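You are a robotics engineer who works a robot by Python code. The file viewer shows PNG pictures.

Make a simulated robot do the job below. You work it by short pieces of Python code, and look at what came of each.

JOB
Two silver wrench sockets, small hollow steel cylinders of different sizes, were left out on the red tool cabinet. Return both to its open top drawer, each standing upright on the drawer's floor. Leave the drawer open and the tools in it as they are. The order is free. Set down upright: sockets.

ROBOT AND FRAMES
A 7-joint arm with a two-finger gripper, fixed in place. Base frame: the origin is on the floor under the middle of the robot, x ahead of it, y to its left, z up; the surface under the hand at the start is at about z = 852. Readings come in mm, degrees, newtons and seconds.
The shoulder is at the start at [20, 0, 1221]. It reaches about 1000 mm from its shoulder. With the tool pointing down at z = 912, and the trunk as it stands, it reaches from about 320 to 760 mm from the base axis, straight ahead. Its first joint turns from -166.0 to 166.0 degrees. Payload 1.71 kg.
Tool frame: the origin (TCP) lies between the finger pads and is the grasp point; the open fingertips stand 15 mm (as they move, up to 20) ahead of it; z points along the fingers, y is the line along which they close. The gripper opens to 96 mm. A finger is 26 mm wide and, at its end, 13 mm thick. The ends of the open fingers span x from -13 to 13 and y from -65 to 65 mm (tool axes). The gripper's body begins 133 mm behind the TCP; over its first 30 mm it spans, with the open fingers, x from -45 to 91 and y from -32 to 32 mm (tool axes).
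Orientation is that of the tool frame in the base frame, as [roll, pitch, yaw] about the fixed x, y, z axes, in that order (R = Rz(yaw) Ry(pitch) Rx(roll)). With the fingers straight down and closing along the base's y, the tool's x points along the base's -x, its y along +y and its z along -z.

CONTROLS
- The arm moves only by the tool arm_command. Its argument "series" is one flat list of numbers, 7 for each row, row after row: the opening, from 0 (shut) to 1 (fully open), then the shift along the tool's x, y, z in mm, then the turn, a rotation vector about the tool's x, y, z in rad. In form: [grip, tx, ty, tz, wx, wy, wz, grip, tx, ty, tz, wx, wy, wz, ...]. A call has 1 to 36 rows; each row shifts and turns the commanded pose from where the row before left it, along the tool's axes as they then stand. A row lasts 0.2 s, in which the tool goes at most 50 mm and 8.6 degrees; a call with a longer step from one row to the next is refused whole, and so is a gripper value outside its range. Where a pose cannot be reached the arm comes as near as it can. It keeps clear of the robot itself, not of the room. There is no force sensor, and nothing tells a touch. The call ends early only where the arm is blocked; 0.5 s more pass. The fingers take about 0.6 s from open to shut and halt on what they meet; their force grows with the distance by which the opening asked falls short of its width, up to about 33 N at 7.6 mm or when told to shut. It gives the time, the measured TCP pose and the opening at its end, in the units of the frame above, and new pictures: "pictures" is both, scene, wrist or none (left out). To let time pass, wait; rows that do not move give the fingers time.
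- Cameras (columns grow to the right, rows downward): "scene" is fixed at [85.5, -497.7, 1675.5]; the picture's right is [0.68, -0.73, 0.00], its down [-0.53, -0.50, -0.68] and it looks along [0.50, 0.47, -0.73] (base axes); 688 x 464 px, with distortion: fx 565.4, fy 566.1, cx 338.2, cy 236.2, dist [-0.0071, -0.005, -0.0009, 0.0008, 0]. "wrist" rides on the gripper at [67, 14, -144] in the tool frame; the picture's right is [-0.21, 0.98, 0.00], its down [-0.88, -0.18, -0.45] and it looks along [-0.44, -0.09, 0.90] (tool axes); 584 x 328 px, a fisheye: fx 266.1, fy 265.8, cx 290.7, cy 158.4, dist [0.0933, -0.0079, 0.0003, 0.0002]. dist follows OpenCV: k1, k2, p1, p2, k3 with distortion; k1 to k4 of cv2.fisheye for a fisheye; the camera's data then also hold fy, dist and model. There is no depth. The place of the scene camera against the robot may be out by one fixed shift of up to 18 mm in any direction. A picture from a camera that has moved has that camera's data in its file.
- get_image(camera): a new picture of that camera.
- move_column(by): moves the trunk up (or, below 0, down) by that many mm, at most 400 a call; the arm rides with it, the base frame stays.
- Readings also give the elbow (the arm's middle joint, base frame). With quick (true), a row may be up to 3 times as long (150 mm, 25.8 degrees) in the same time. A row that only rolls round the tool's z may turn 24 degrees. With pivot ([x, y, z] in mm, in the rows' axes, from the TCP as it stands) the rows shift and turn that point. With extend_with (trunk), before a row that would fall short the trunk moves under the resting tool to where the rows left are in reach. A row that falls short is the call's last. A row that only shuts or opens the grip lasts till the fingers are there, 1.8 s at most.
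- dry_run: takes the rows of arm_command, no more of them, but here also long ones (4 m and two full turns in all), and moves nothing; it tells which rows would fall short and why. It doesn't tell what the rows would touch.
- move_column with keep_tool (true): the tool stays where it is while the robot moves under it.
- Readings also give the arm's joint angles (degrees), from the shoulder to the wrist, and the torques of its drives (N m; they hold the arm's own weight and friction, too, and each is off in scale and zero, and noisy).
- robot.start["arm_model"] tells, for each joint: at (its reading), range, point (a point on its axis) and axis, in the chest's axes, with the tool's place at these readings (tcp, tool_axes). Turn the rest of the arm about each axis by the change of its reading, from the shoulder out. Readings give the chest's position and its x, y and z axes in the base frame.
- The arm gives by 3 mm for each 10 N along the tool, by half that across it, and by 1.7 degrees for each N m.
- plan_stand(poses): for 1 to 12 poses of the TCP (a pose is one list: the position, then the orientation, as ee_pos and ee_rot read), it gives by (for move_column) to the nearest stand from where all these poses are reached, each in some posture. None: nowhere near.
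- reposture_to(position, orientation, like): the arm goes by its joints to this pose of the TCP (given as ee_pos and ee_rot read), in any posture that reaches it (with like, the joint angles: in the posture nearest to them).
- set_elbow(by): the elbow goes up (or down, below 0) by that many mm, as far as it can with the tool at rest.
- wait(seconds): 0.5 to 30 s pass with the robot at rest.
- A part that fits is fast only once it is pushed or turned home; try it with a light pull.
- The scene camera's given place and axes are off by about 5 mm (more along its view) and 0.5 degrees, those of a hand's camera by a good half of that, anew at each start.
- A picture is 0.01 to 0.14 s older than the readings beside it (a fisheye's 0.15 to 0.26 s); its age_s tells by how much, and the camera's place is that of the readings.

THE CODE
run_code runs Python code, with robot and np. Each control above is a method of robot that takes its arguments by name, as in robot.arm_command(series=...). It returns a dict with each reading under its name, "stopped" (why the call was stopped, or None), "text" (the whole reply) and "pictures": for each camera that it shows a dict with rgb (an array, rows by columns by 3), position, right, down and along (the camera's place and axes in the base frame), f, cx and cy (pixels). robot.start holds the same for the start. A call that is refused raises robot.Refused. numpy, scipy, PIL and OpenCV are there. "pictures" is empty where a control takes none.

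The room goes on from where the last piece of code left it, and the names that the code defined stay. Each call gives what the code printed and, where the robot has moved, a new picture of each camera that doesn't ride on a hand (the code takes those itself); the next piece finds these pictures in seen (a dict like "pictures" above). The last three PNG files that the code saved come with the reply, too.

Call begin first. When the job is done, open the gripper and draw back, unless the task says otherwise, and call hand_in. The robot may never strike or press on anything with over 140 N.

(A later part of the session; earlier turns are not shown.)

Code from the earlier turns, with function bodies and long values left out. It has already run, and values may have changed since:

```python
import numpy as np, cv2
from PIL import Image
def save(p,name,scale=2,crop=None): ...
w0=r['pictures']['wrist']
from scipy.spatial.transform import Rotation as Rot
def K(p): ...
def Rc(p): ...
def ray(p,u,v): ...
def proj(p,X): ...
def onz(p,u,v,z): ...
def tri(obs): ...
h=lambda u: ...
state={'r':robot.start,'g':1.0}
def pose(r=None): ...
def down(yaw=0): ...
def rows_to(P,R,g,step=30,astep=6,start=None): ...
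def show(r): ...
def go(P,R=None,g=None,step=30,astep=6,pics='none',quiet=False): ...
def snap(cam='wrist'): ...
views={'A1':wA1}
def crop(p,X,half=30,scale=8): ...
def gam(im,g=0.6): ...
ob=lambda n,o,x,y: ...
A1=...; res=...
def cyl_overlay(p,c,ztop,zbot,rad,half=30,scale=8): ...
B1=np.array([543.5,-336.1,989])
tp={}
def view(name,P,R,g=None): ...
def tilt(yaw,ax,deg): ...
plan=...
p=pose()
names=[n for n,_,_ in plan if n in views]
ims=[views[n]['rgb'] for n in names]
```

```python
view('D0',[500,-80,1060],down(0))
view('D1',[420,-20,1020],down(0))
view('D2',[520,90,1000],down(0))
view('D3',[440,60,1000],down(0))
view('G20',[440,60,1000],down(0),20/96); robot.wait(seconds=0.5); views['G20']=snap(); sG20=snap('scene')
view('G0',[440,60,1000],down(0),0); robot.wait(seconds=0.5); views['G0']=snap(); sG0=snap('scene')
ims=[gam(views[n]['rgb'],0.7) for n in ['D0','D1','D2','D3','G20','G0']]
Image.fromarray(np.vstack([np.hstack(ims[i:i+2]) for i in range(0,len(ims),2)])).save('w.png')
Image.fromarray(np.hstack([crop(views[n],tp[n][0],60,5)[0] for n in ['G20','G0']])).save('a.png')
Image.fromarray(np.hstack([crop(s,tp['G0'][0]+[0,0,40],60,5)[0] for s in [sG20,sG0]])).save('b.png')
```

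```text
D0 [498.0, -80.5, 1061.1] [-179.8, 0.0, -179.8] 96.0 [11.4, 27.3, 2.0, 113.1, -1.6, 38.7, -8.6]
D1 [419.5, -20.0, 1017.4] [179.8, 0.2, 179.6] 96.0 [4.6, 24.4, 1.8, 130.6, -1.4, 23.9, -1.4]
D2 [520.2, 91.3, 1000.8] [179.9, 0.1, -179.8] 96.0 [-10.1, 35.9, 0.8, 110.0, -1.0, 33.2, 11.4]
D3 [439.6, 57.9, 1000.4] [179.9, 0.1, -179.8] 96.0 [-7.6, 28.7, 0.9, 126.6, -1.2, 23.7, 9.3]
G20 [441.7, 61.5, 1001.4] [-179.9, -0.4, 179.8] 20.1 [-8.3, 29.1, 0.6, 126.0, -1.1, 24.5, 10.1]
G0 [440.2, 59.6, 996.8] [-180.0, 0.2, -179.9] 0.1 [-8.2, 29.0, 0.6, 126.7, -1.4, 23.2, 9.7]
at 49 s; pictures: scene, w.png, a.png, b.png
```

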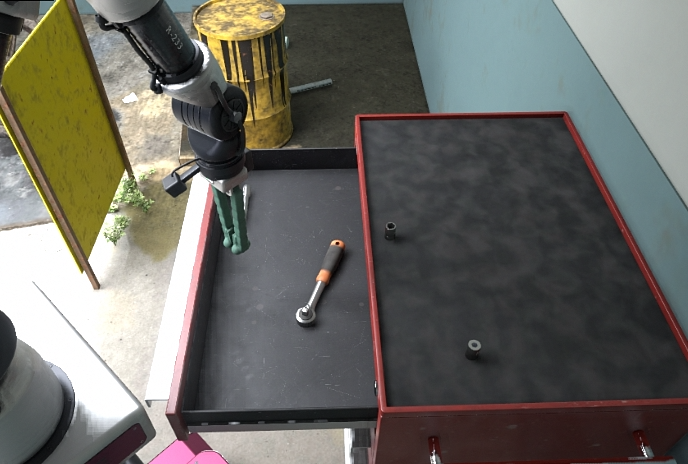

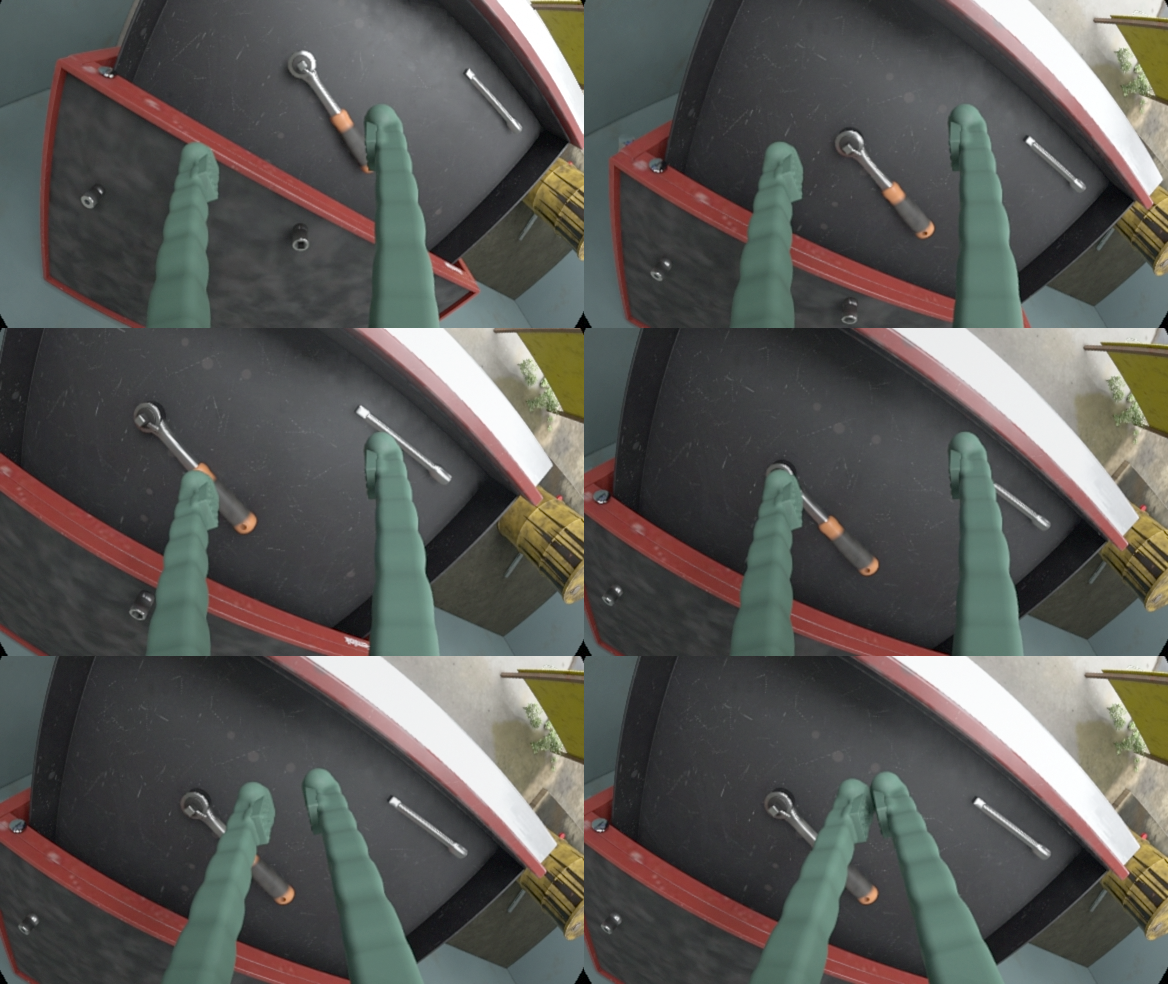

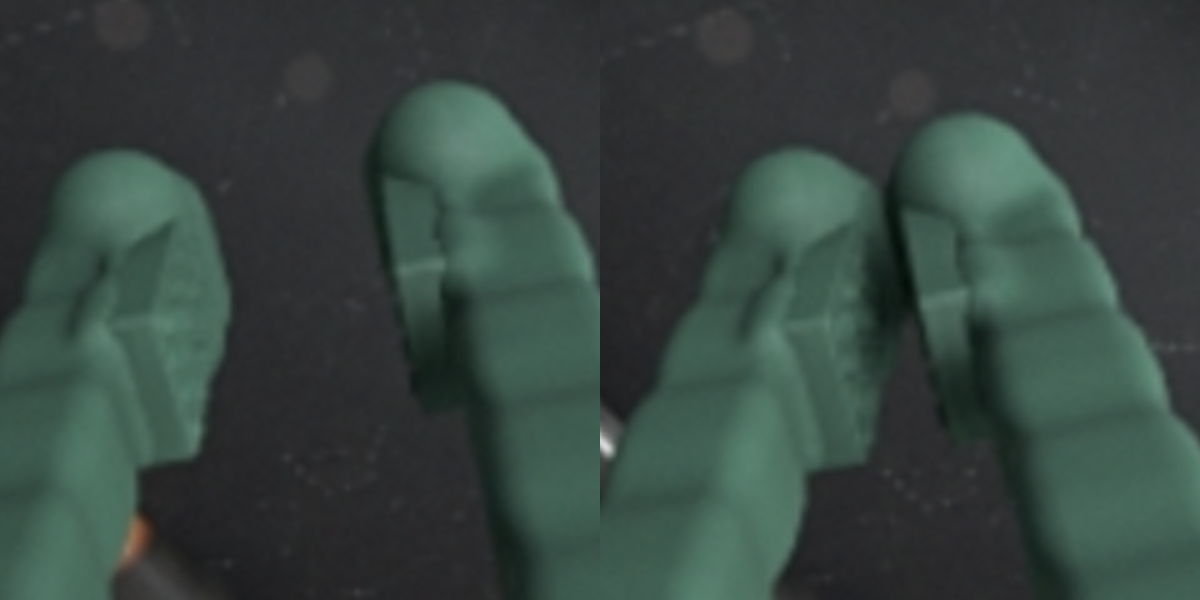

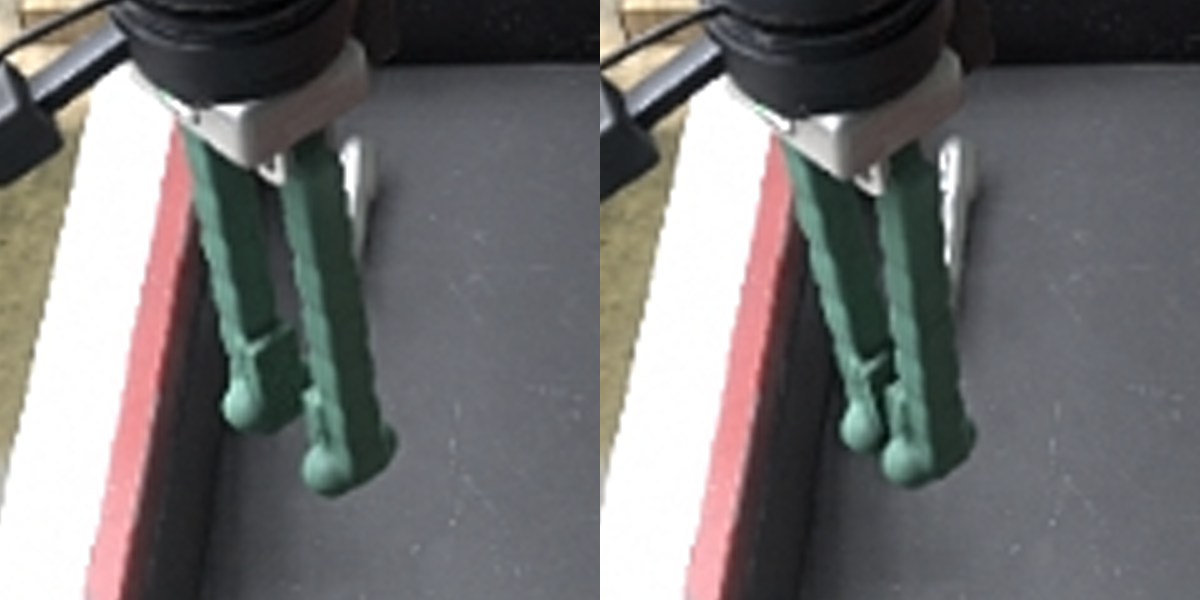

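```python
from scipy.optimize import least_squares
views['w0']=w0
def ortho(p,z,x0,x1,y0,y1,res=1.0):
    xs=np.arange(x0,x1,res);ys=np.arange(y0,y1,res);X,Y=np.meshgrid(xs,ys)
    P=np.stack([X.ravel(),Y.ravel(),np.full(X.size,z,float)],1)
    uv=proj(p,P).reshape(len(ys),len(xs),2).astype(np.float32)
    c=((P-p['position'])@Rc(p))[:,2].reshape(X.shape); uv[c<20]=-10
    return cv2.remap(p['rgb'],uv[...,0],uv[...,1],cv2.INTER_CUBIC),uv
ims=[]
for n in ['D0','D1','D2','D3']:
    im,_=ortho(views[n],856,150,850,-350,400); ims.append(gam(im,0.7))
Image.fromarray(np.vstack([np.hstack(ims[:2]),np.hstack(ims[2:])])).save('a.png')
names=['A1','A2','A3','B1','B2','B3','C1','C2','C3','C4','C5','C6','C7','C8','D0','D1']
ims=[]
for X in (A1,B1):
    row=[]
    for n in names:
        im=cyl_overlay(views[n],X,X[2],964,9.3,18,5); cv2.putText(im,n,(2,14),0,0.5,(255,255,0)); row.append(im)
    ims+= [np.hstack(row[:8]),np.hstack(row[8:])]
Image.fromarray(np.vstack(ims)).save('b.png')
```

```text
at 49 s; pictures: a.png, b.png
```

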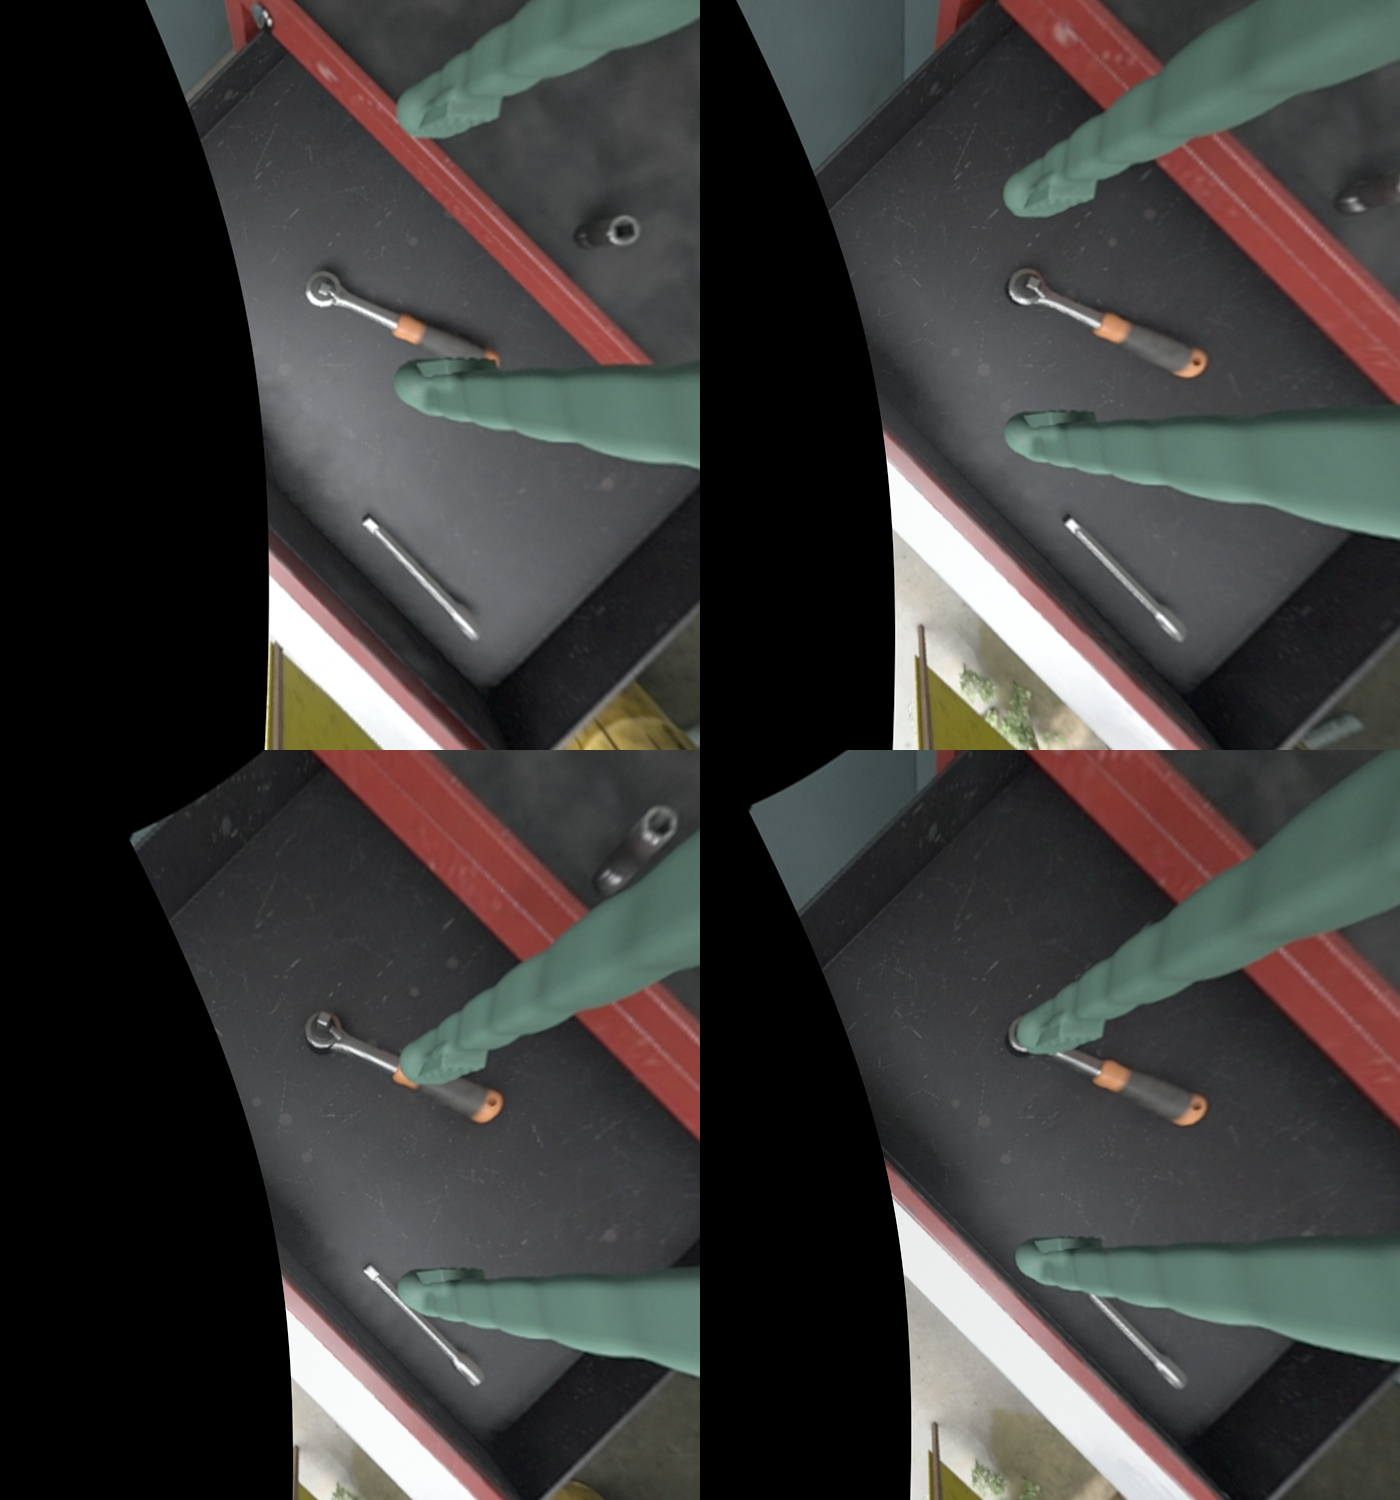

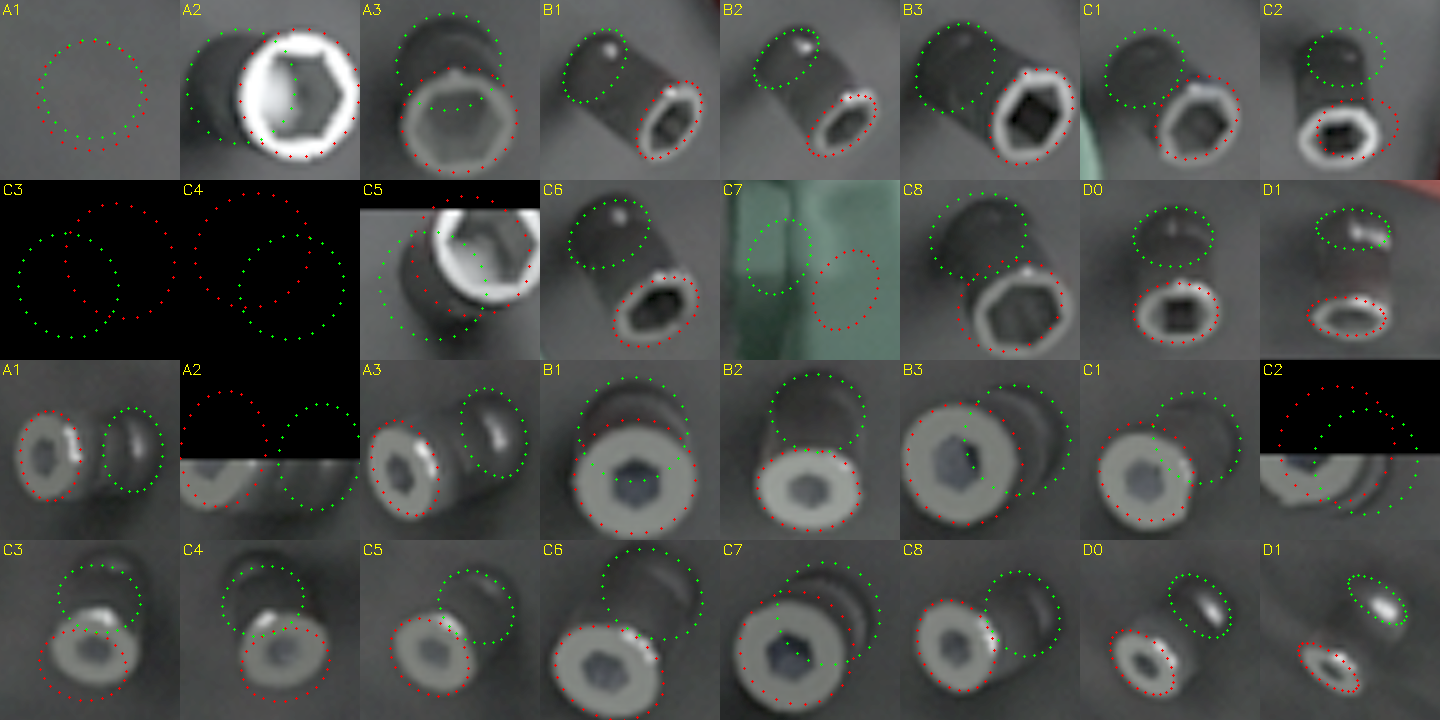

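```python
Ac={'A2':(121,95),'A3':(98,125),'B1':(129,123),'B2':(124,124),'B3':(134,116),'C1':(117,125),'C2':(79,136),'C6':(115,128),'C8':(122,134),'D0':(97,135),'D1':(89,139)}
Bc={'A1':(45,97),'A3':(41,113),'B1':(96,124),'B2':(88,130),'B3':(58,104),'C1':(64,121),'C3':(95,110),'C4':(103,112),'C5':(73,114),'C6':(65,132),'C7':(69,117),'C8':(55,108),'D0':(63,126),'D1':(71,129)}
obs=[] # (view, point id, u, v)
for pid,X,C in (('A',A1,Ac),('B',B1,Bc)):
    for n,(x,y) in C.items():
        _,(u0,v0)=crop(views[n],[X[0],X[1],(X[2]+964)/2],18,5); obs.append((n,pid,u0+(x-2)/5,v0+(y-2)/5))
def prep(p,z,box,poly,s1,s2,excl):
    im,uv=ortho(p,z,*box); f=im.astype(np.float32)
    g=np.log(f.mean(2)+8)
    bad=(f.sum(2)<6)|(f[...,1]>f[...,0]*1.2+4)|(f[...,0]>f[...,1]*1.25+4)|(f.mean(2)>150)
    m=np.zeros(g.shape,np.uint8); cv2.fillPoly(m,[np.int32(np.array(poly)-[box[0],box[2]])],1)
    for X in excl:
        Q=onz(p,*proj(p,X)[0],z); 
        cv2.line(m,(int(X[0]-box[0]),int(X[1]-box[2])),(int(Q[0]-box[0]),int(Q[1]-box[2])),0,50)
    bad=cv2.morphologyEx(bad.astype(np.uint8),cv2.MORPH_OPEN,np.ones((3,3)))
    ok=(cv2.dilate(bad,np.ones((11,11)))==0)&(m>0)
    hp=cv2.GaussianBlur(g,(0,0),s1)-cv2.GaussianBlur(g,(0,0),s2)
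    return hp,ok
def match_plane(names,z,box,poly,s1,s2,hw,sr,step,tag,excl,thr):
    D={n:prep(views[n],z,box,poly,s1,s2,excl) for n in names}; out=[];P={}
    H,W=D[names[0]][0].shape
    for y in range(hw+sr,H-hw-sr,step):
        for x in range(hw+sr,W-hw-sr,step):
            av=[n for n in names if D[n][1][y-hw-4:y+hw+5,x-hw-4:x+hw+5].all()]
            if len(av)<3: continue
            X=np.array([box[0]+x,box[2]+y,z],float)
            ref=min(av,key=lambda n:np.linalg.norm(views[n]['position']-X))
            T=D[ref][0][y-hw:y+hw+1,x-hw:x+hw+1]; o=[]
            for n in av:
                c=cv2.matchTemplate(D[n][0][y-hw-sr:y+hw+sr+1,x-hw-sr:x+hw+sr+1],T,cv2.TM_CCOEFF_NORMED)
                _,mx,_,(i,j)=cv2.minMaxLoc(c)
                if mx<thr or min(i,j)==0 or max(i,j)==2*sr: continue
                di=0.5*(c[j,i-1]-c[j,i+1])/(c[j,i-1]-2*c[j,i]+c[j,i+1]); dj=0.5*(c[j-1,i]-c[j+1,i])/(c[j-1,i]-2*c[j,i]+c[j+1,i])
                u,v=proj(views[n],X+[i+di-sr,j+dj-sr,0])[0]; o.append((n,(tag,x,y),u,v))
            if len(o)>=3: out+=o; P[(tag,x,y)]=X
    return out,P
floorpoly=[(440,-290),(850,130),(640,320),(230,-90),(330,-200)]
matpoly=[(410,-303),(863,150),(1150,-150),(710,-600)]
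oF,PF=match_plane(['D0','D1','D2','D3','G20','G0','A1','A3','C1','C2','C4','w0'],856,(200,860,-310,340),floorpoly,0.9,4,16,9,26,'F',[np.array(x,float) for x in [(470,-62,870),(510,-42,870),(550,-25,870),(590,-8,870),(625,10,870),(520,175,860),(550,205,860),(580,235,860),(620,280,860)]],0.6)
oM,PM=match_plane(['A1','A2','A3','B1','B2','B3','C1','C2','C3','C4','C5','C6','C7','C8','D0'],964,(400,900,-520,100),matpoly,1.5,8,24,10,36,'M',[A1,B1,np.array([700,-112,989.])],0.75)
print(len(oF),len(PF),len(oM),len(PM))
from collections import Counter
print(Counter(o[0] for o in oF),Counter(o[0] for o in oM))
```

```text
381 80 498 77
Counter({'D3': 61, 'G20': 58, 'G0': 57, 'D2': 48, 'D1': 46, 'w0': 44, 'D0': 35, 'A3': 10, 'C1': 9, 'C4': 7, 'A1': 4, 'C2': 2}) Counter({'A2': 45, 'C8': 42, 'C2': 41, 'A1': 40, 'C1': 39, 'C6': 38, 'A3': 35, 'C7': 33, 'B1': 32, 'C3': 31, 'B3': 30, 'B2': 25, 'C4': 24, 'D0': 22, 'C5': 21})
at 49 s; pictures: none, as the robot has not moved
```

```python
from scipy.sparse import lil_matrix
def fish(c,p):
    r=np.hypot(c[:,0],c[:,1]); th=np.arctan2(r,c[:,2]); k=p['dist']
    td=th*(1+k[0]*th**2+k[1]*th**4+k[2]*th**6+k[3]*th**8); s=td/np.maximum(r,1e-9)
    return np.stack([p['f']*c[:,0]*s+p['cx'],p['fy']*c[:,1]*s+p['cy']],1)
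def BA(allobs,P0,sp=0.6,sr=0.15,verbose=True):
    vn=sorted({o[0] for o in allobs}); pn=list(P0); vi={n:i for i,n in enumerate(vn)}; pi={n:i for i,n in enumerate(pn)}
    V=np.array([vi[o[0]] for o in allobs]); Pn=np.array([pi[o[1]] for o in allobs]); UV=np.array([o[2:] for o in allobs])
    R0=np.array([Rc(views[n]) for n in vn]); C0=np.array([views[n]['position'] for n in vn]); X0=np.array([P0[n] for n in pn])
    kind=np.array([{'F':0,'M':1}.get(n[0],2) if isinstance(n,tuple) else 2 for n in pn])
    sig=np.where(kind[Pn]==2,0.35,0.5)
    nv=len(vn);npn=len(pn)
    def unpack(x):
        he=x[:6]; zz=x[6:8]; dv=x[8:8+6*nv].reshape(nv,6); dX=x[8+6*nv:].reshape(npn,3)
        R=Rot.from_rotvec(np.radians(dv[:,3:])).as_matrix()@R0@Rot.from_rotvec(np.radians(he[3:])).as_matrix()
        arm=np.einsum('nij,j->ni',R0,np.array([0,0,-160.]))
        C=C0+R0@he[:3]+dv[:,:3]+np.cross(np.radians(dv[:,3:]),arm)
        return he,zz,dv,dX,R,C
    def f(x):
        he,zz,dv,dX,R,C=unpack(x); X=X0+dX
        c=np.einsum('nji,nj->ni',R[V],X[Pn]-C[V]); e=(fish(c,w0)-UV)/sig[:,None]
        e=e/ (1+(e**2).sum(1,keepdims=True)/4)**0.35
        pl=np.where(kind<2,(dX[:,2]-zz[np.minimum(kind,1)])/0.1,0)
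        return np.concatenate([e.ravel(),(dv/([sp]*3+[sr]*3)).ravel(),he/[3,3,3,.35,.35,.35],pl])
    no=len(V); m=2*no+6*nv+6+npn; n=8+6*nv+3*npn; S=lil_matrix((m,n),dtype=int)
    for k in range(no):
        S[2*k:2*k+2,:6]=1; S[2*k:2*k+2,8+6*V[k]:14+6*V[k]]=1; S[2*k:2*k+2,8+6*nv+3*Pn[k]:11+6*nv+3*Pn[k]]=1
    for k in range(6*nv): S[2*no+k,8+k]=1
    for k in range(6): S[2*no+6*nv+k,k]=1
    for k in range(npn): S[2*no+6*nv+6+k,6:8]=1; S[2*no+6*nv+6+k,8+6*nv+3*k+2]=1
    from scipy.optimize._numdiff import approx_derivative,group_columns
    gr=group_columns(S); x=np.zeros(n)
    for it in range(25):
        J=approx_derivative(f,x,method='2-point',abs_step=1e-4,sparsity=(S,gr)); H=(J.T@J).toarray()+1e-6*np.eye(n); dx=-np.linalg.solve(H,J.T@f(x)); x+=dx*0.8
        if np.abs(dx[:8]).max()<0.003: break
    he,zz,dv,dX,R,C=unpack(x); cov=np.sqrt(np.diag(np.linalg.inv(H))); X=X0+dX
    c=np.einsum('nji,nj->ni',R[V],X[Pn]-C[V]); e=np.linalg.norm(fish(c,w0)-UV,axis=1)
    if verbose:
        print('he',np.round(he,2).tolist(),'+-',np.round(cov[:6],2).tolist()); print('floor',856+zz[0],'mat',964+zz[1],cov[6:8],'med err',np.median(e),'dv rms',np.round(dv.std(0),2).tolist())
        for k in range(npn):
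            if kind[k]==2: print(pn[k],X[k],cov[8+6*nv+3*k:11+6*nv+3*k],'err',e[Pn==k].mean())
    return he,{pn[k]:X[k] for k in range(npn)},{n:(R[i],C[i]) for n,i in vi.items()}
P0={'A':A1,'B':B1,**PF,**PM}
he,PX,VX=BA(obs+oF+oM,P0)
```

```text
he [17.84, 52.31, 31.08, -0.4, -0.12, 0.16] +- [0.9, 1.73, 1.29, 0.08, 0.06, 0.07]
floor 849.788193671709 mat 957.471800015748 [1.3 1.2] med err 0.15473189563682047 dv rms [0.45, 0.35, 0.42, 0.05, 0.06, 0.05]
A [707.7 -95.5 985.5] [1.9 0.8 1.2] err 6.618197121671442
B [ 608.1 -332.4  985.1] [1.9 0.8 1.2] err 17.483814585226906
at 49 s; pictures: none, as the robot has not moved
```

```python
def BA(allobs,P0,sp=0.6,sr=0.15,verbose=True):
    vn=sorted({o[0] for o in allobs}); pn=list(P0); vi={n:i for i,n in enumerate(vn)}; pi={n:i for i,n in enumerate(pn)}
    V=np.array([vi[o[0]] for o in allobs]); Pn=np.array([pi[o[1]] for o in allobs]); UV=np.array([o[2:] for o in allobs])
    R0=np.array([Rc(views[n]) for n in vn]); C0=np.array([views[n]['position'] for n in vn]); X0=np.array([P0[n] for n in pn])
    kind=np.array([{'F':0,'M':1}.get(n[0],2) if isinstance(n,tuple) else 2 for n in pn])
    sig=np.where(kind[Pn]==2,0.35,0.35); wt=np.ones(len(V))
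    nv=len(vn);npn=len(pn)
    def unpack(x):
        he=x[:6]; zz=x[6:8]; dv=x[8:8+6*nv].reshape(nv,6); dX=x[8+6*nv:].reshape(npn,3)
        R=Rot.from_rotvec(np.radians(dv[:,3:])).as_matrix()@R0@Rot.from_rotvec(np.radians(he[3:])).as_matrix()
        arm=np.einsum('nij,j->ni',R0,np.array([0,0,-160.]))
        C=C0+R0@he[:3]+dv[:,:3]+np.cross(np.radians(dv[:,3:]),arm)
        return he,zz,dv,dX,R,C
    def f(x):
        he,zz,dv,dX,R,C=unpack(x); X=X0+dX
        c=np.einsum('nji,nj->ni',R[V],X[Pn]-C[V]); e=(fish(c,w0)-UV)*(wt/sig)[:,None]
        pl=np.where(kind<2,(dX[:,2]-zz[np.minimum(kind,1)])/0.1,0)
        return np.concatenate([e.ravel(),(dv/([sp]*3+[sr]*3)).ravel(),he/[3,3,3,.35,.35,.35],pl])
    no=len(V); m=2*no+6*nv+6+npn; n=8+6*nv+3*npn; S=lil_matrix((m,n),dtype=int)
    for k in range(no):
        S[2*k:2*k+2,:6]=1; S[2*k:2*k+2,8+6*V[k]:14+6*V[k]]=1; S[2*k:2*k+2,8+6*nv+3*Pn[k]:11+6*nv+3*Pn[k]]=1
    for k in range(6*nv): S[2*no+k,8+k]=1
    for k in range(6): S[2*no+6*nv+k,k]=1
    for k in range(npn): S[2*no+6*nv+6+k,6:8]=1; S[2*no+6*nv+6+k,8+6*nv+3*k+2]=1
    from scipy.optimize._numdiff import approx_derivative,group_columns
    gr=group_columns(S); x=np.zeros(n)
    for it in range(12):
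        J=approx_derivative(f,x,method='2-point',abs_step=1e-4,sparsity=(S,gr)); H=(J.T@J).toarray()+1e-6*np.eye(n); dx=-np.linalg.solve(H,J.T@f(x)); x+=dx
        he,zz,dv,dX,R,C=unpack(x); X=X0+dX
        c=np.einsum('nji,nj->ni',R[V],X[Pn]-C[V]); e=np.linalg.norm(fish(c,w0)-UV,axis=1)
        if it>=1: wt[:]=1/np.sqrt(1+(e/0.6)**2)
    cov=np.sqrt(np.diag(np.linalg.inv(H)))
    if verbose:
        print('he',np.round(he,2).tolist(),'+-',np.round(cov[:6],2).tolist()); print('floor',856+zz[0],'mat',964+zz[1],cov[6:8],'med err',np.median(e),'dv rms',np.round(dv.std(0),2).tolist())
        for k in range(npn):
            if kind[k]==2: print(pn[k],X[k],cov[8+6*nv+3*k:11+6*nv+3*k],'err',e[Pn==k].mean())
    return he,{pn[k]:X[k] for k in range(npn)},{n:(R[i],C[i]) for n,i in vi.items()}
he,PX,VX=BA(obs+oF+oM,P0)
he,PX,VX=BA(obs+oF+oM,P0,0.4,0.1)
```

```text
he [2.83, 0.09, 3.69, -0.21, -0.16, 0.16] +- [0.3, 0.5, 0.77, 0.05, 0.05, 0.06]
floor 851.0971446958089 mat 958.978525392815 [0.9 0.9] med err 0.109042822367447 dv rms [0.53, 0.41, 0.52, 0.05, 0.06, 0.06]
A [646.  -98.2 986.9] [0.4 0.3 0.9] err 0.2400305682909041
B [ 546.4 -334.7  986.9] [0.3 0.4 0.9] err 0.20697703038337714
he [2.83, -0.01, 3.86, -0.23, -0.16, 0.16] +- [0.22, 0.37, 0.56, 0.04, 0.04, 0.05]
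floor 850.890988983747 mat 958.8715177771934 [0.7 0.6] med err 0.11321472644599725 dv rms [0.5, 0.37, 0.45, 0.06, 0.06, 0.06]
A [646.  -98.2 986.8] [0.3 0.3 0.7] err 0.24861786637677669
B [ 546.4 -334.7  986.7] [0.2 0.3 0.7] err 0.22195136531165502
at 49 s; pictures: none, as the robot has not moved
```

```python
def cal(p):
    q=dict(p); R0=Rc(p); R=R0@Rot.from_rotvec(np.radians(he[3:])).as_matrix()
    q['position']=p['position']+R0@he[:3]; q['right'],q['down'],q['along']=R.T; return q
A=PX['A'].copy();B=PX['B'].copy(); ZM=959.0; ZF=851.0
def look(X,name,ztop=987,zbot=959,rad=9.3,half=45,scale=8):
    r=robot.wait(seconds=0.5); state['r']=r; p=snap(); views[name]=p; tp[name]=pose(r); q=cal(p)
    im=cyl_overlay(q,X,ztop,zbot,rad,half,scale); _,o=crop(q,[X[0],X[1],(ztop+zbot)/2],half,scale)
    P,R=tp[name]
    for z in (0,20):
        u,v=proj(q,P+R.apply([0,0,z]))[0]; cv2.drawMarker(im,(int((u-o[0])*scale+3.5),int((v-o[1])*scale+3.5)),(255,255,0),cv2.MARKER_CROSS,12,1)
    print(name,'origin',o,'tcp',P,r['ee_rot'],'w',r['grip_width']); return im
go([500,0,1060],down(-20),50/96)
go([A[0],A[1],1060],down(-45))
go([A[0],A[1],1025],down(-45),step=15)
Image.fromarray(look(A,'gA1')).save('a.png'); save(views['gA1'],'w.png')
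```

```text
t 50.8 pos [499.1, 2.1, 1061.4] rot [-179.9, -0.1, 160.1] w 50.6 stop None q [-3.8, 26.7, -4.7, 114.1, 3.3, 38.5, 17.1] tq [-0.58, -18.28, -0.29, -6.16, -0.1, -0.05, 0.1] elbow [235.8, 11.6, 1560.8]
t 52.4 pos [646.8, -99.9, 1060.0] rot [180.0, -0.2, 134.6] w 50.6 stop None q [3.2, 45.1, -10.7, 78.4, 9.4, 56.8, 29.4] tq [-0.9, -25.36, -1.76, -7.25, 0.14, 0.14, 0.08] elbow [331.6, -26.7, 1480.7]
t 53.3 pos [645.2, -98.8, 1026.0] rot [-180.0, 0.3, 135.3] w 50.6 stop None q [2.9, 47.3, -10.3, 80.6, 9.6, 51.9, 28.9] tq [-0.26, -26.27, -1.39, -7.41, 0.03, 0.0, 0.0] elbow [342.3, -21.5, 1466.1]
gA1 origin (243, 78) tcp [ 645.   -98.8 1026.5] [-180.0, 0.3, 135.3] w 50.6
at 54 s; pictures: scene, a.png, w.png
```

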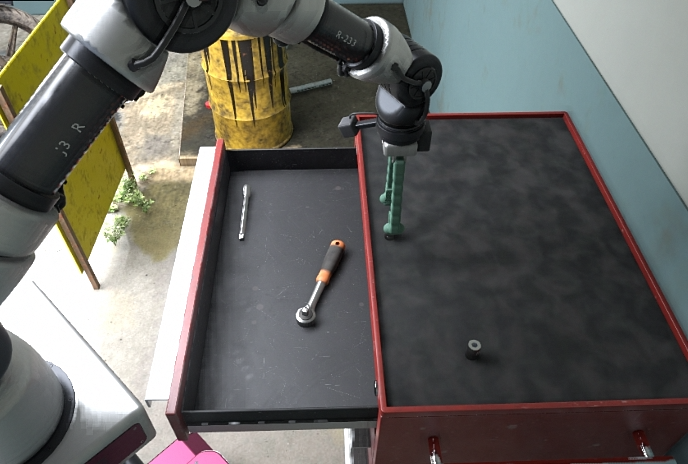

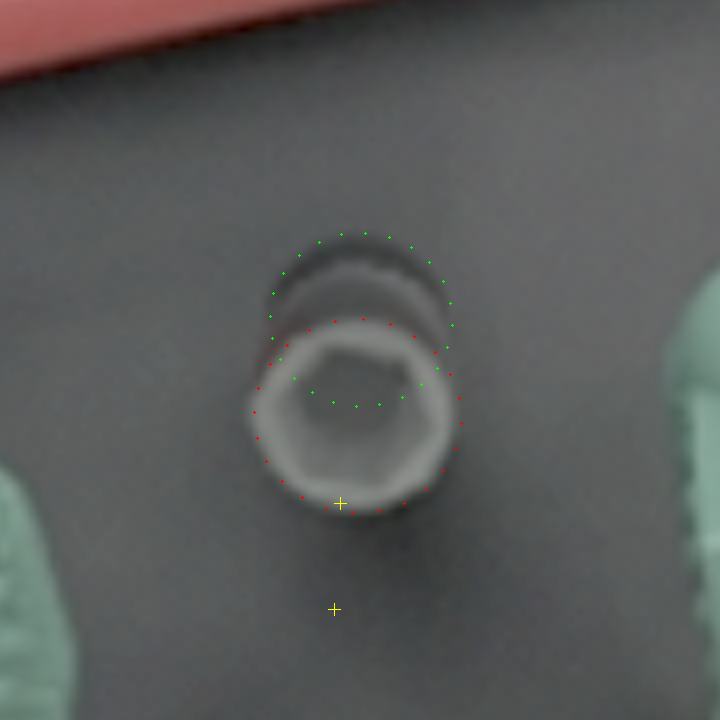

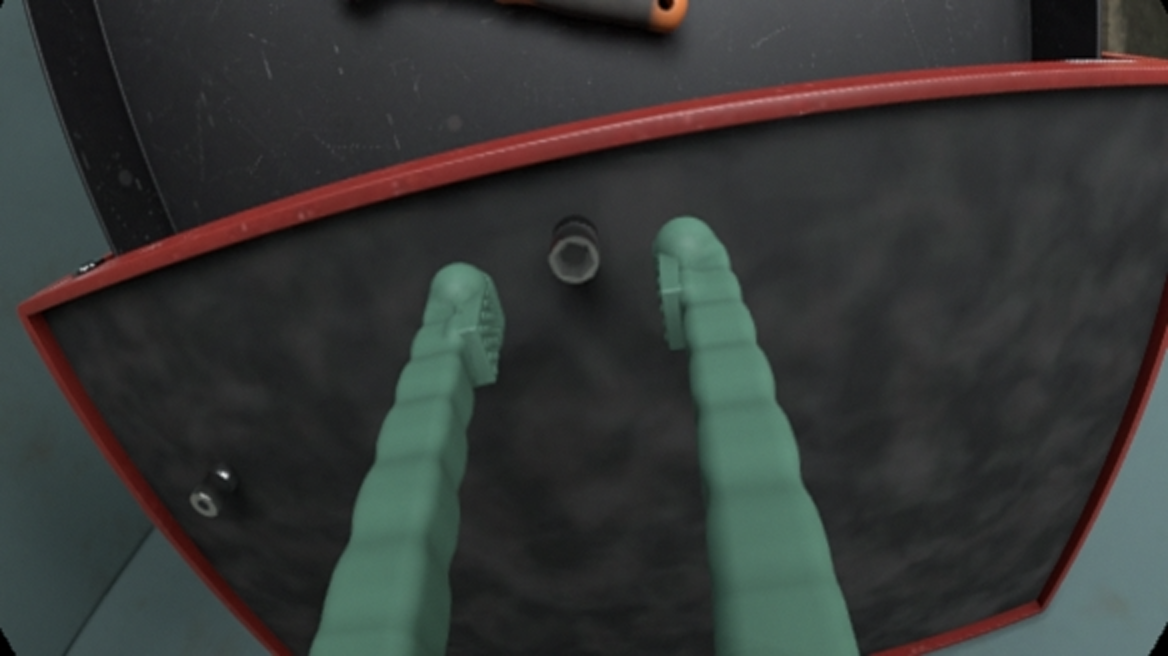

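```python
go([A[0],A[1],1000],down(-45),step=10)
go([A[0],A[1],985],down(-45),step=5)
im=look(A,'gA2',half=60,scale=6)
# pad check on the earlier shut picture
q=cal(views['G0']);P,R=tp['G0']; im2,o=crop(q,P,60,6); im2=gam(im2).copy()
for x in(-13,0,13):
    for z in(-20,0,20):
        u,v=proj(q,P+R.apply([x,0,z]))[0]; cv2.drawMarker(im2,(int((u-o[0])*6+2.5),int((v-o[1])*6+2.5)),(255,255,0) if x==0 else (255,0,0),cv2.MARKER_CROSS,10,1)
Image.fromarray(np.hstack([im,im2])).save('a.png')
s=snap('scene'); Image.fromarray(gam(crop(s,A,40,8)[0])).save('b.png')
```

```text
t 54.8 pos [646.0, -96.8, 999.2] rot [-179.9, -0.3, 134.8] w 50.6 stop None q [3.3, 49.8, -9.9, 80.5, 10.2, 50.0, 29.0] tq [-0.26, -26.25, -1.02, -6.11, 0.08, 0.08, 0.01] elbow [354.2, -24.5, 1454.4]
t 55.7 pos [647.2, -99.3, 985.1] rot [-179.8, 0.1, 135.3] w 50.6 stop None q [3.4, 50.9, -9.8, 80.7, 10.1, 48.3, 28.5] tq [-0.66, -26.04, -1.46, -6.3, 0.14, 0.0, 0.05] elbow [356.9, -25.4, 1445.8]
gA2 origin (227, 83) tcp [646.9 -99.1 985.2] [-179.8, 0.1, 135.3] w 50.6
at 56 s; pictures: scene, a.png, b.png
```

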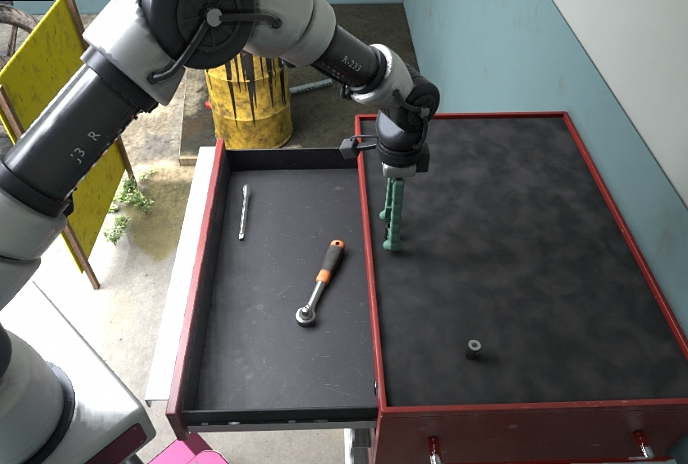

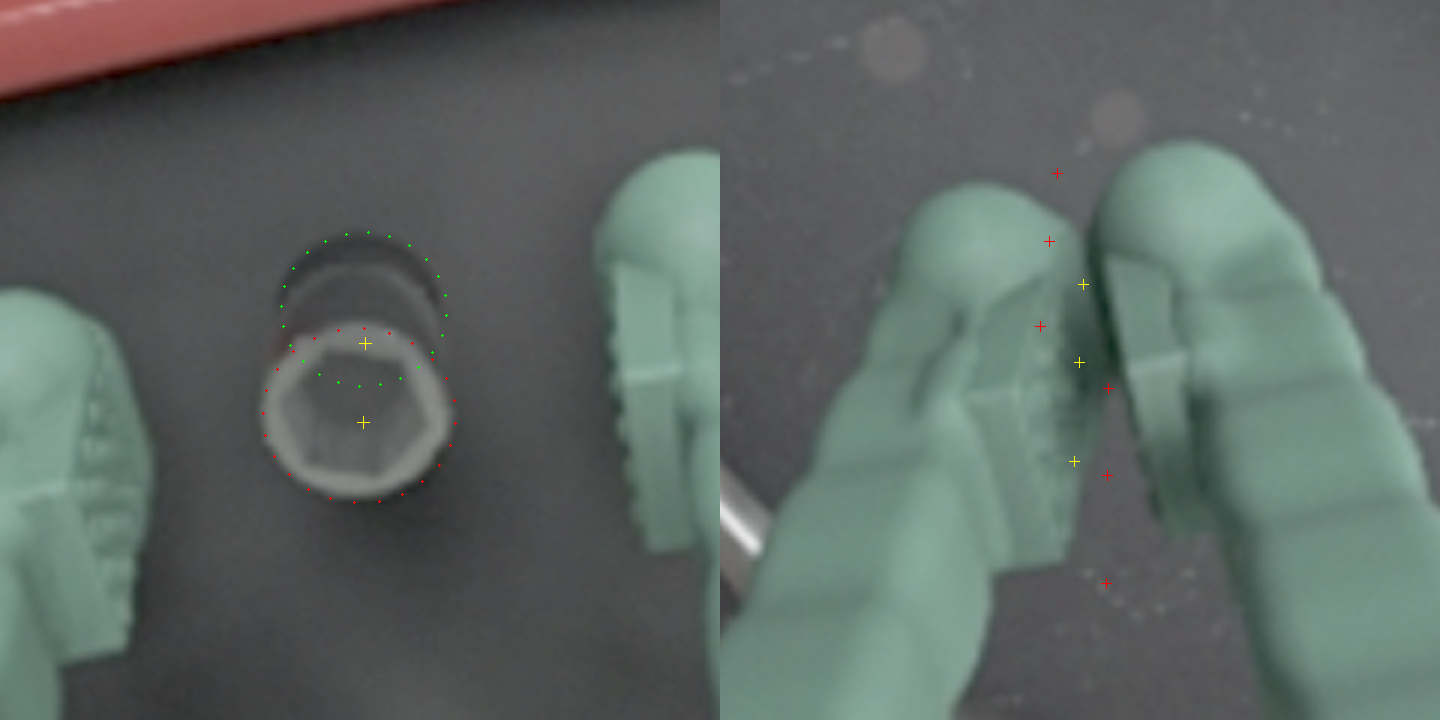

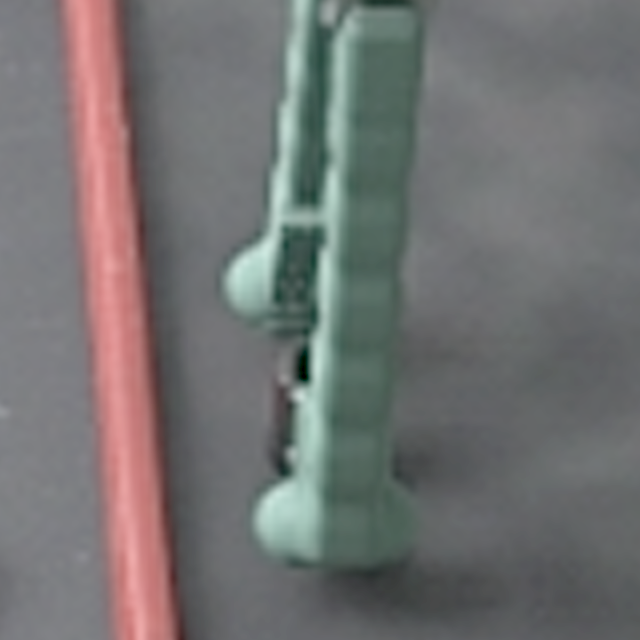

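```python
def grip(ws,hold=1):
    rows=[]
    for w in ws: rows+=[w/96,0,0,0,0,0,0]*hold
    r=robot.arm_command(series=rows,pictures='none'); state.update(r=r,g=ws[-1]/96); show(r); return r
grip([42,34,28,24,20,16,10,10])
im=look(A,'gA3',half=60,scale=6); zgA=tp['gA3'][0][2]
Image.fromarray(im).save('a.png')
```

```text
t 59.0 pos [646.8, -98.9, 986.1] rot [179.7, 0.2, 135.4] w 15.9 stop None q [3.7, 50.7, -9.4, 81.4, 10.3, 47.5, 28.0] tq [-0.57, -26.64, -1.45, -6.83, 0.08, 0.11, 0.06] elbow [353.2, -31.7, 1447.4]
gA3 origin (227, 83) tcp [647.1 -98.3 983.5] [179.7, 0.2, 135.4] w 15.9
at 60 s; pictures: scene, a.png
```

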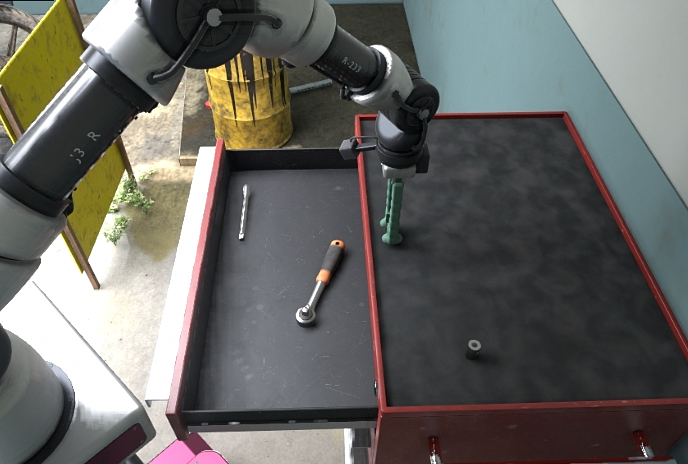

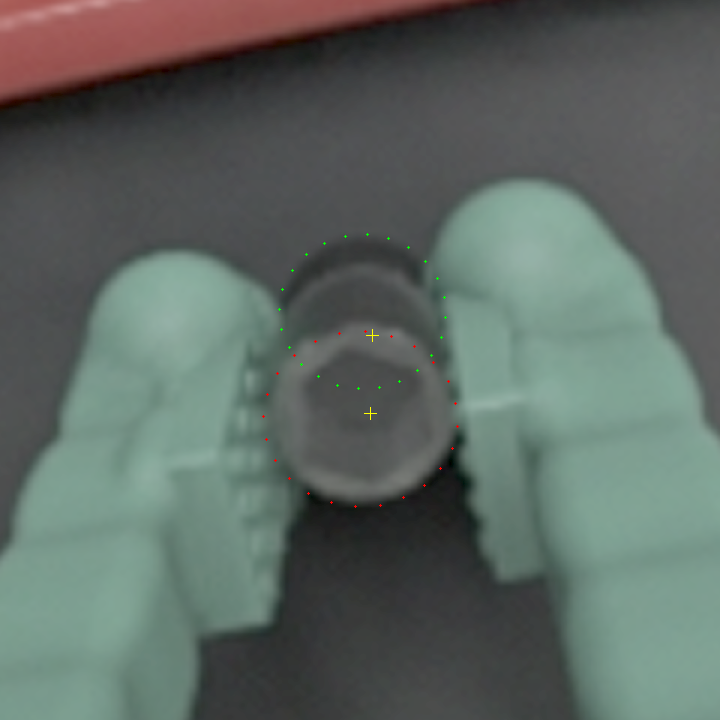

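```python
def rel(d,step=10,g=None):
    # shift in base axes from the commanded pose, no rotation
    R=state['R']; d=np.array(d,float); n=int(max(1,np.ceil(np.linalg.norm(d)/step))); g=state['g'] if g is None else g
    r=robot.arm_command(series=([g]+[float(x) for x in R.inv().apply(d/n)]+[0,0,0])*n,pictures='none'); state.update(r=r,g=g); show(r); return r
def handcrop(p,scale=6): return gam(cv2.resize(p['rgb'][83:203,227:347],None,fx=scale,fy=scale,interpolation=cv2.INTER_CUBIC))
rel([0,0,10],5); rel([0,0,45],15)
robot.wait(seconds=0.5); views['gA4']=snap()
Image.fromarray(np.hstack([handcrop(views['gA3']),handcrop(views['gA4'])])).save('a.png')
```

```text
t 60.2 pos [647.1, -99.5, 994.9] rot [179.6, 0.2, 135.4] w 15.9 stop None q [3.6, 49.8, -9.6, 81.1, 10.2, 48.6, 28.1] tq [-0.64, -25.25, -1.6, -7.09, -0.05, 0.16, 0.03] elbow [347.9, -26.6, 1453.7]
t 61.4 pos [647.1, -97.4, 1040.4] rot [179.7, 0.2, 135.4] w 15.9 stop None q [3.2, 46.1, -10.2, 80.0, 9.5, 53.5, 28.7] tq [-1.05, -25.74, -1.71, -7.76, 0.05, 0.09, 0.1] elbow [333.8, -25.0, 1472.5]
at 62 s; pictures: scene, a.png
```

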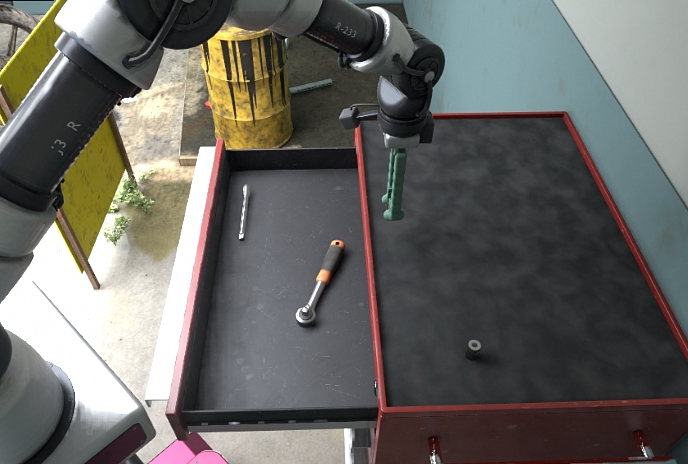

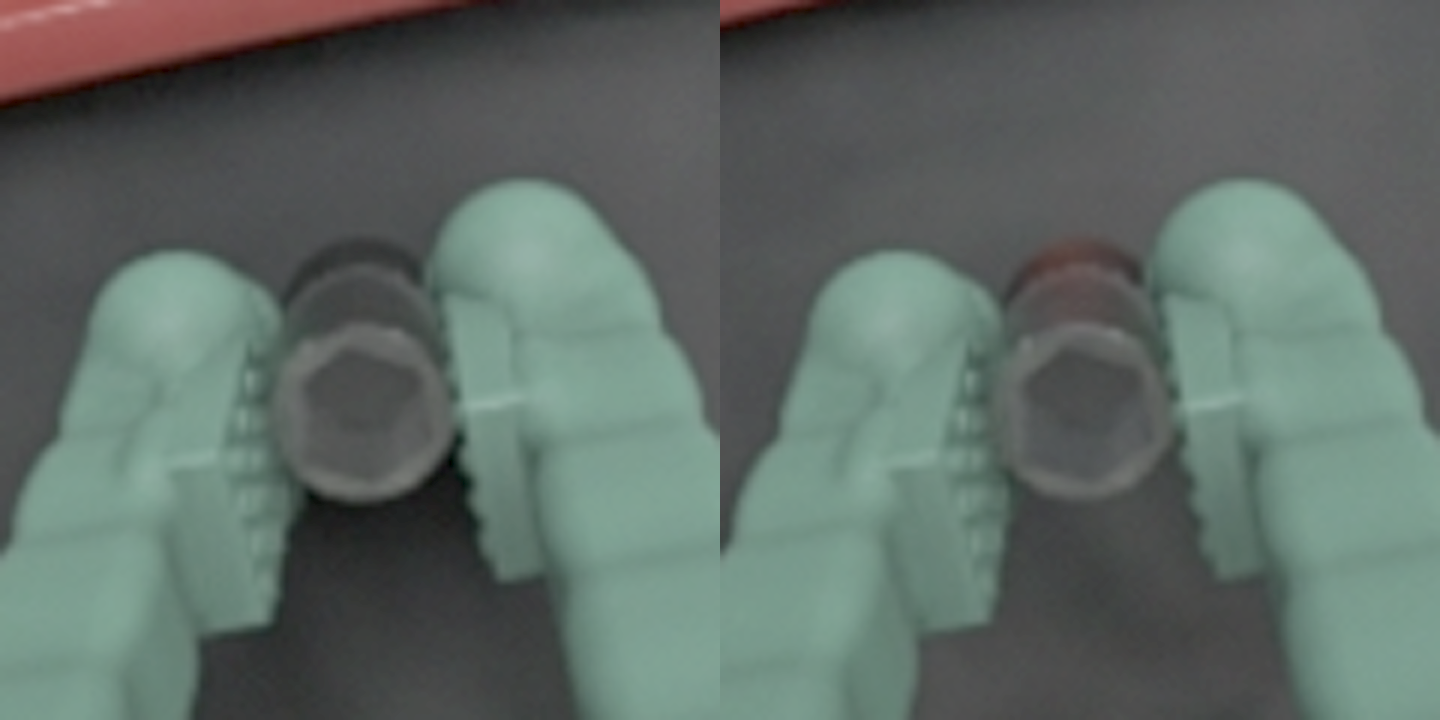

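```python
P1=np.array([630,135.])
print(robot.dry_run(series=rows_to([*P1,1040],down(-45),state['g'])+rows_to([*P1,875],down(-45),state['g'],start=(np.array([*P1,1040]),down(-45))))['text'])
go([*P1,1040],down(-45),step=25)
view('pA1',[*P1,960],down(-45))
go([*P1,902],down(-45),step=15)
r=robot.wait(seconds=0.5); state['r']=r; views['pA2']=snap(); tp['pA2']=pose(r); show(r)
save(gam(views['pA2']['rgb'],0.7),'w.png')
Image.fromarray(np.hstack([handcrop(views['gA3']),handcrop(views['pA2'])])).save('a.png')
```

```text
every row is in reach
t 64.4 pos [630.7, 134.6, 1038.4] rot [-179.9, 0.2, 135.0] w 15.9 stop None q [-19.7, 45.3, -11.1, 82.3, 9.4, 52.4, 51.1] tq [-0.34, -25.72, -0.87, -6.72, 0.1, -0.03, 0.04] elbow [314.5, 98.8, 1477.1]
pA1 [629.2, 134.0, 960.8] [-179.8, -0.2, 134.8] 15.9 [-18.8, 52.0, -9.8, 83.6, 10.8, 44.7, 50.3]
t 67.2 pos [630.2, 135.4, 900.9] rot [179.9, 0.2, 134.8] w 15.9 stop None q [-18.4, 57.9, -9.0, 82.9, 11.7, 39.0, 49.8] tq [-0.99, -26.1, -1.17, -6.1, 0.06, 0.04, 0.06] elbow [365.8, 110.7, 1403.4]
t 67.7 pos [630.0, 135.4, 901.2] rot [179.9, 0.2, 134.8] w 15.9 stop None q [-18.4, 57.8, -9.0, 82.9, 11.7, 39.0, 49.8] tq [-0.76, -26.68, -0.92, -6.31, 0.01, 0.06, 0.04] elbow [364.0, 105.1, 1401.4]
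at 68 s; pictures: scene, w.png, a.png
```

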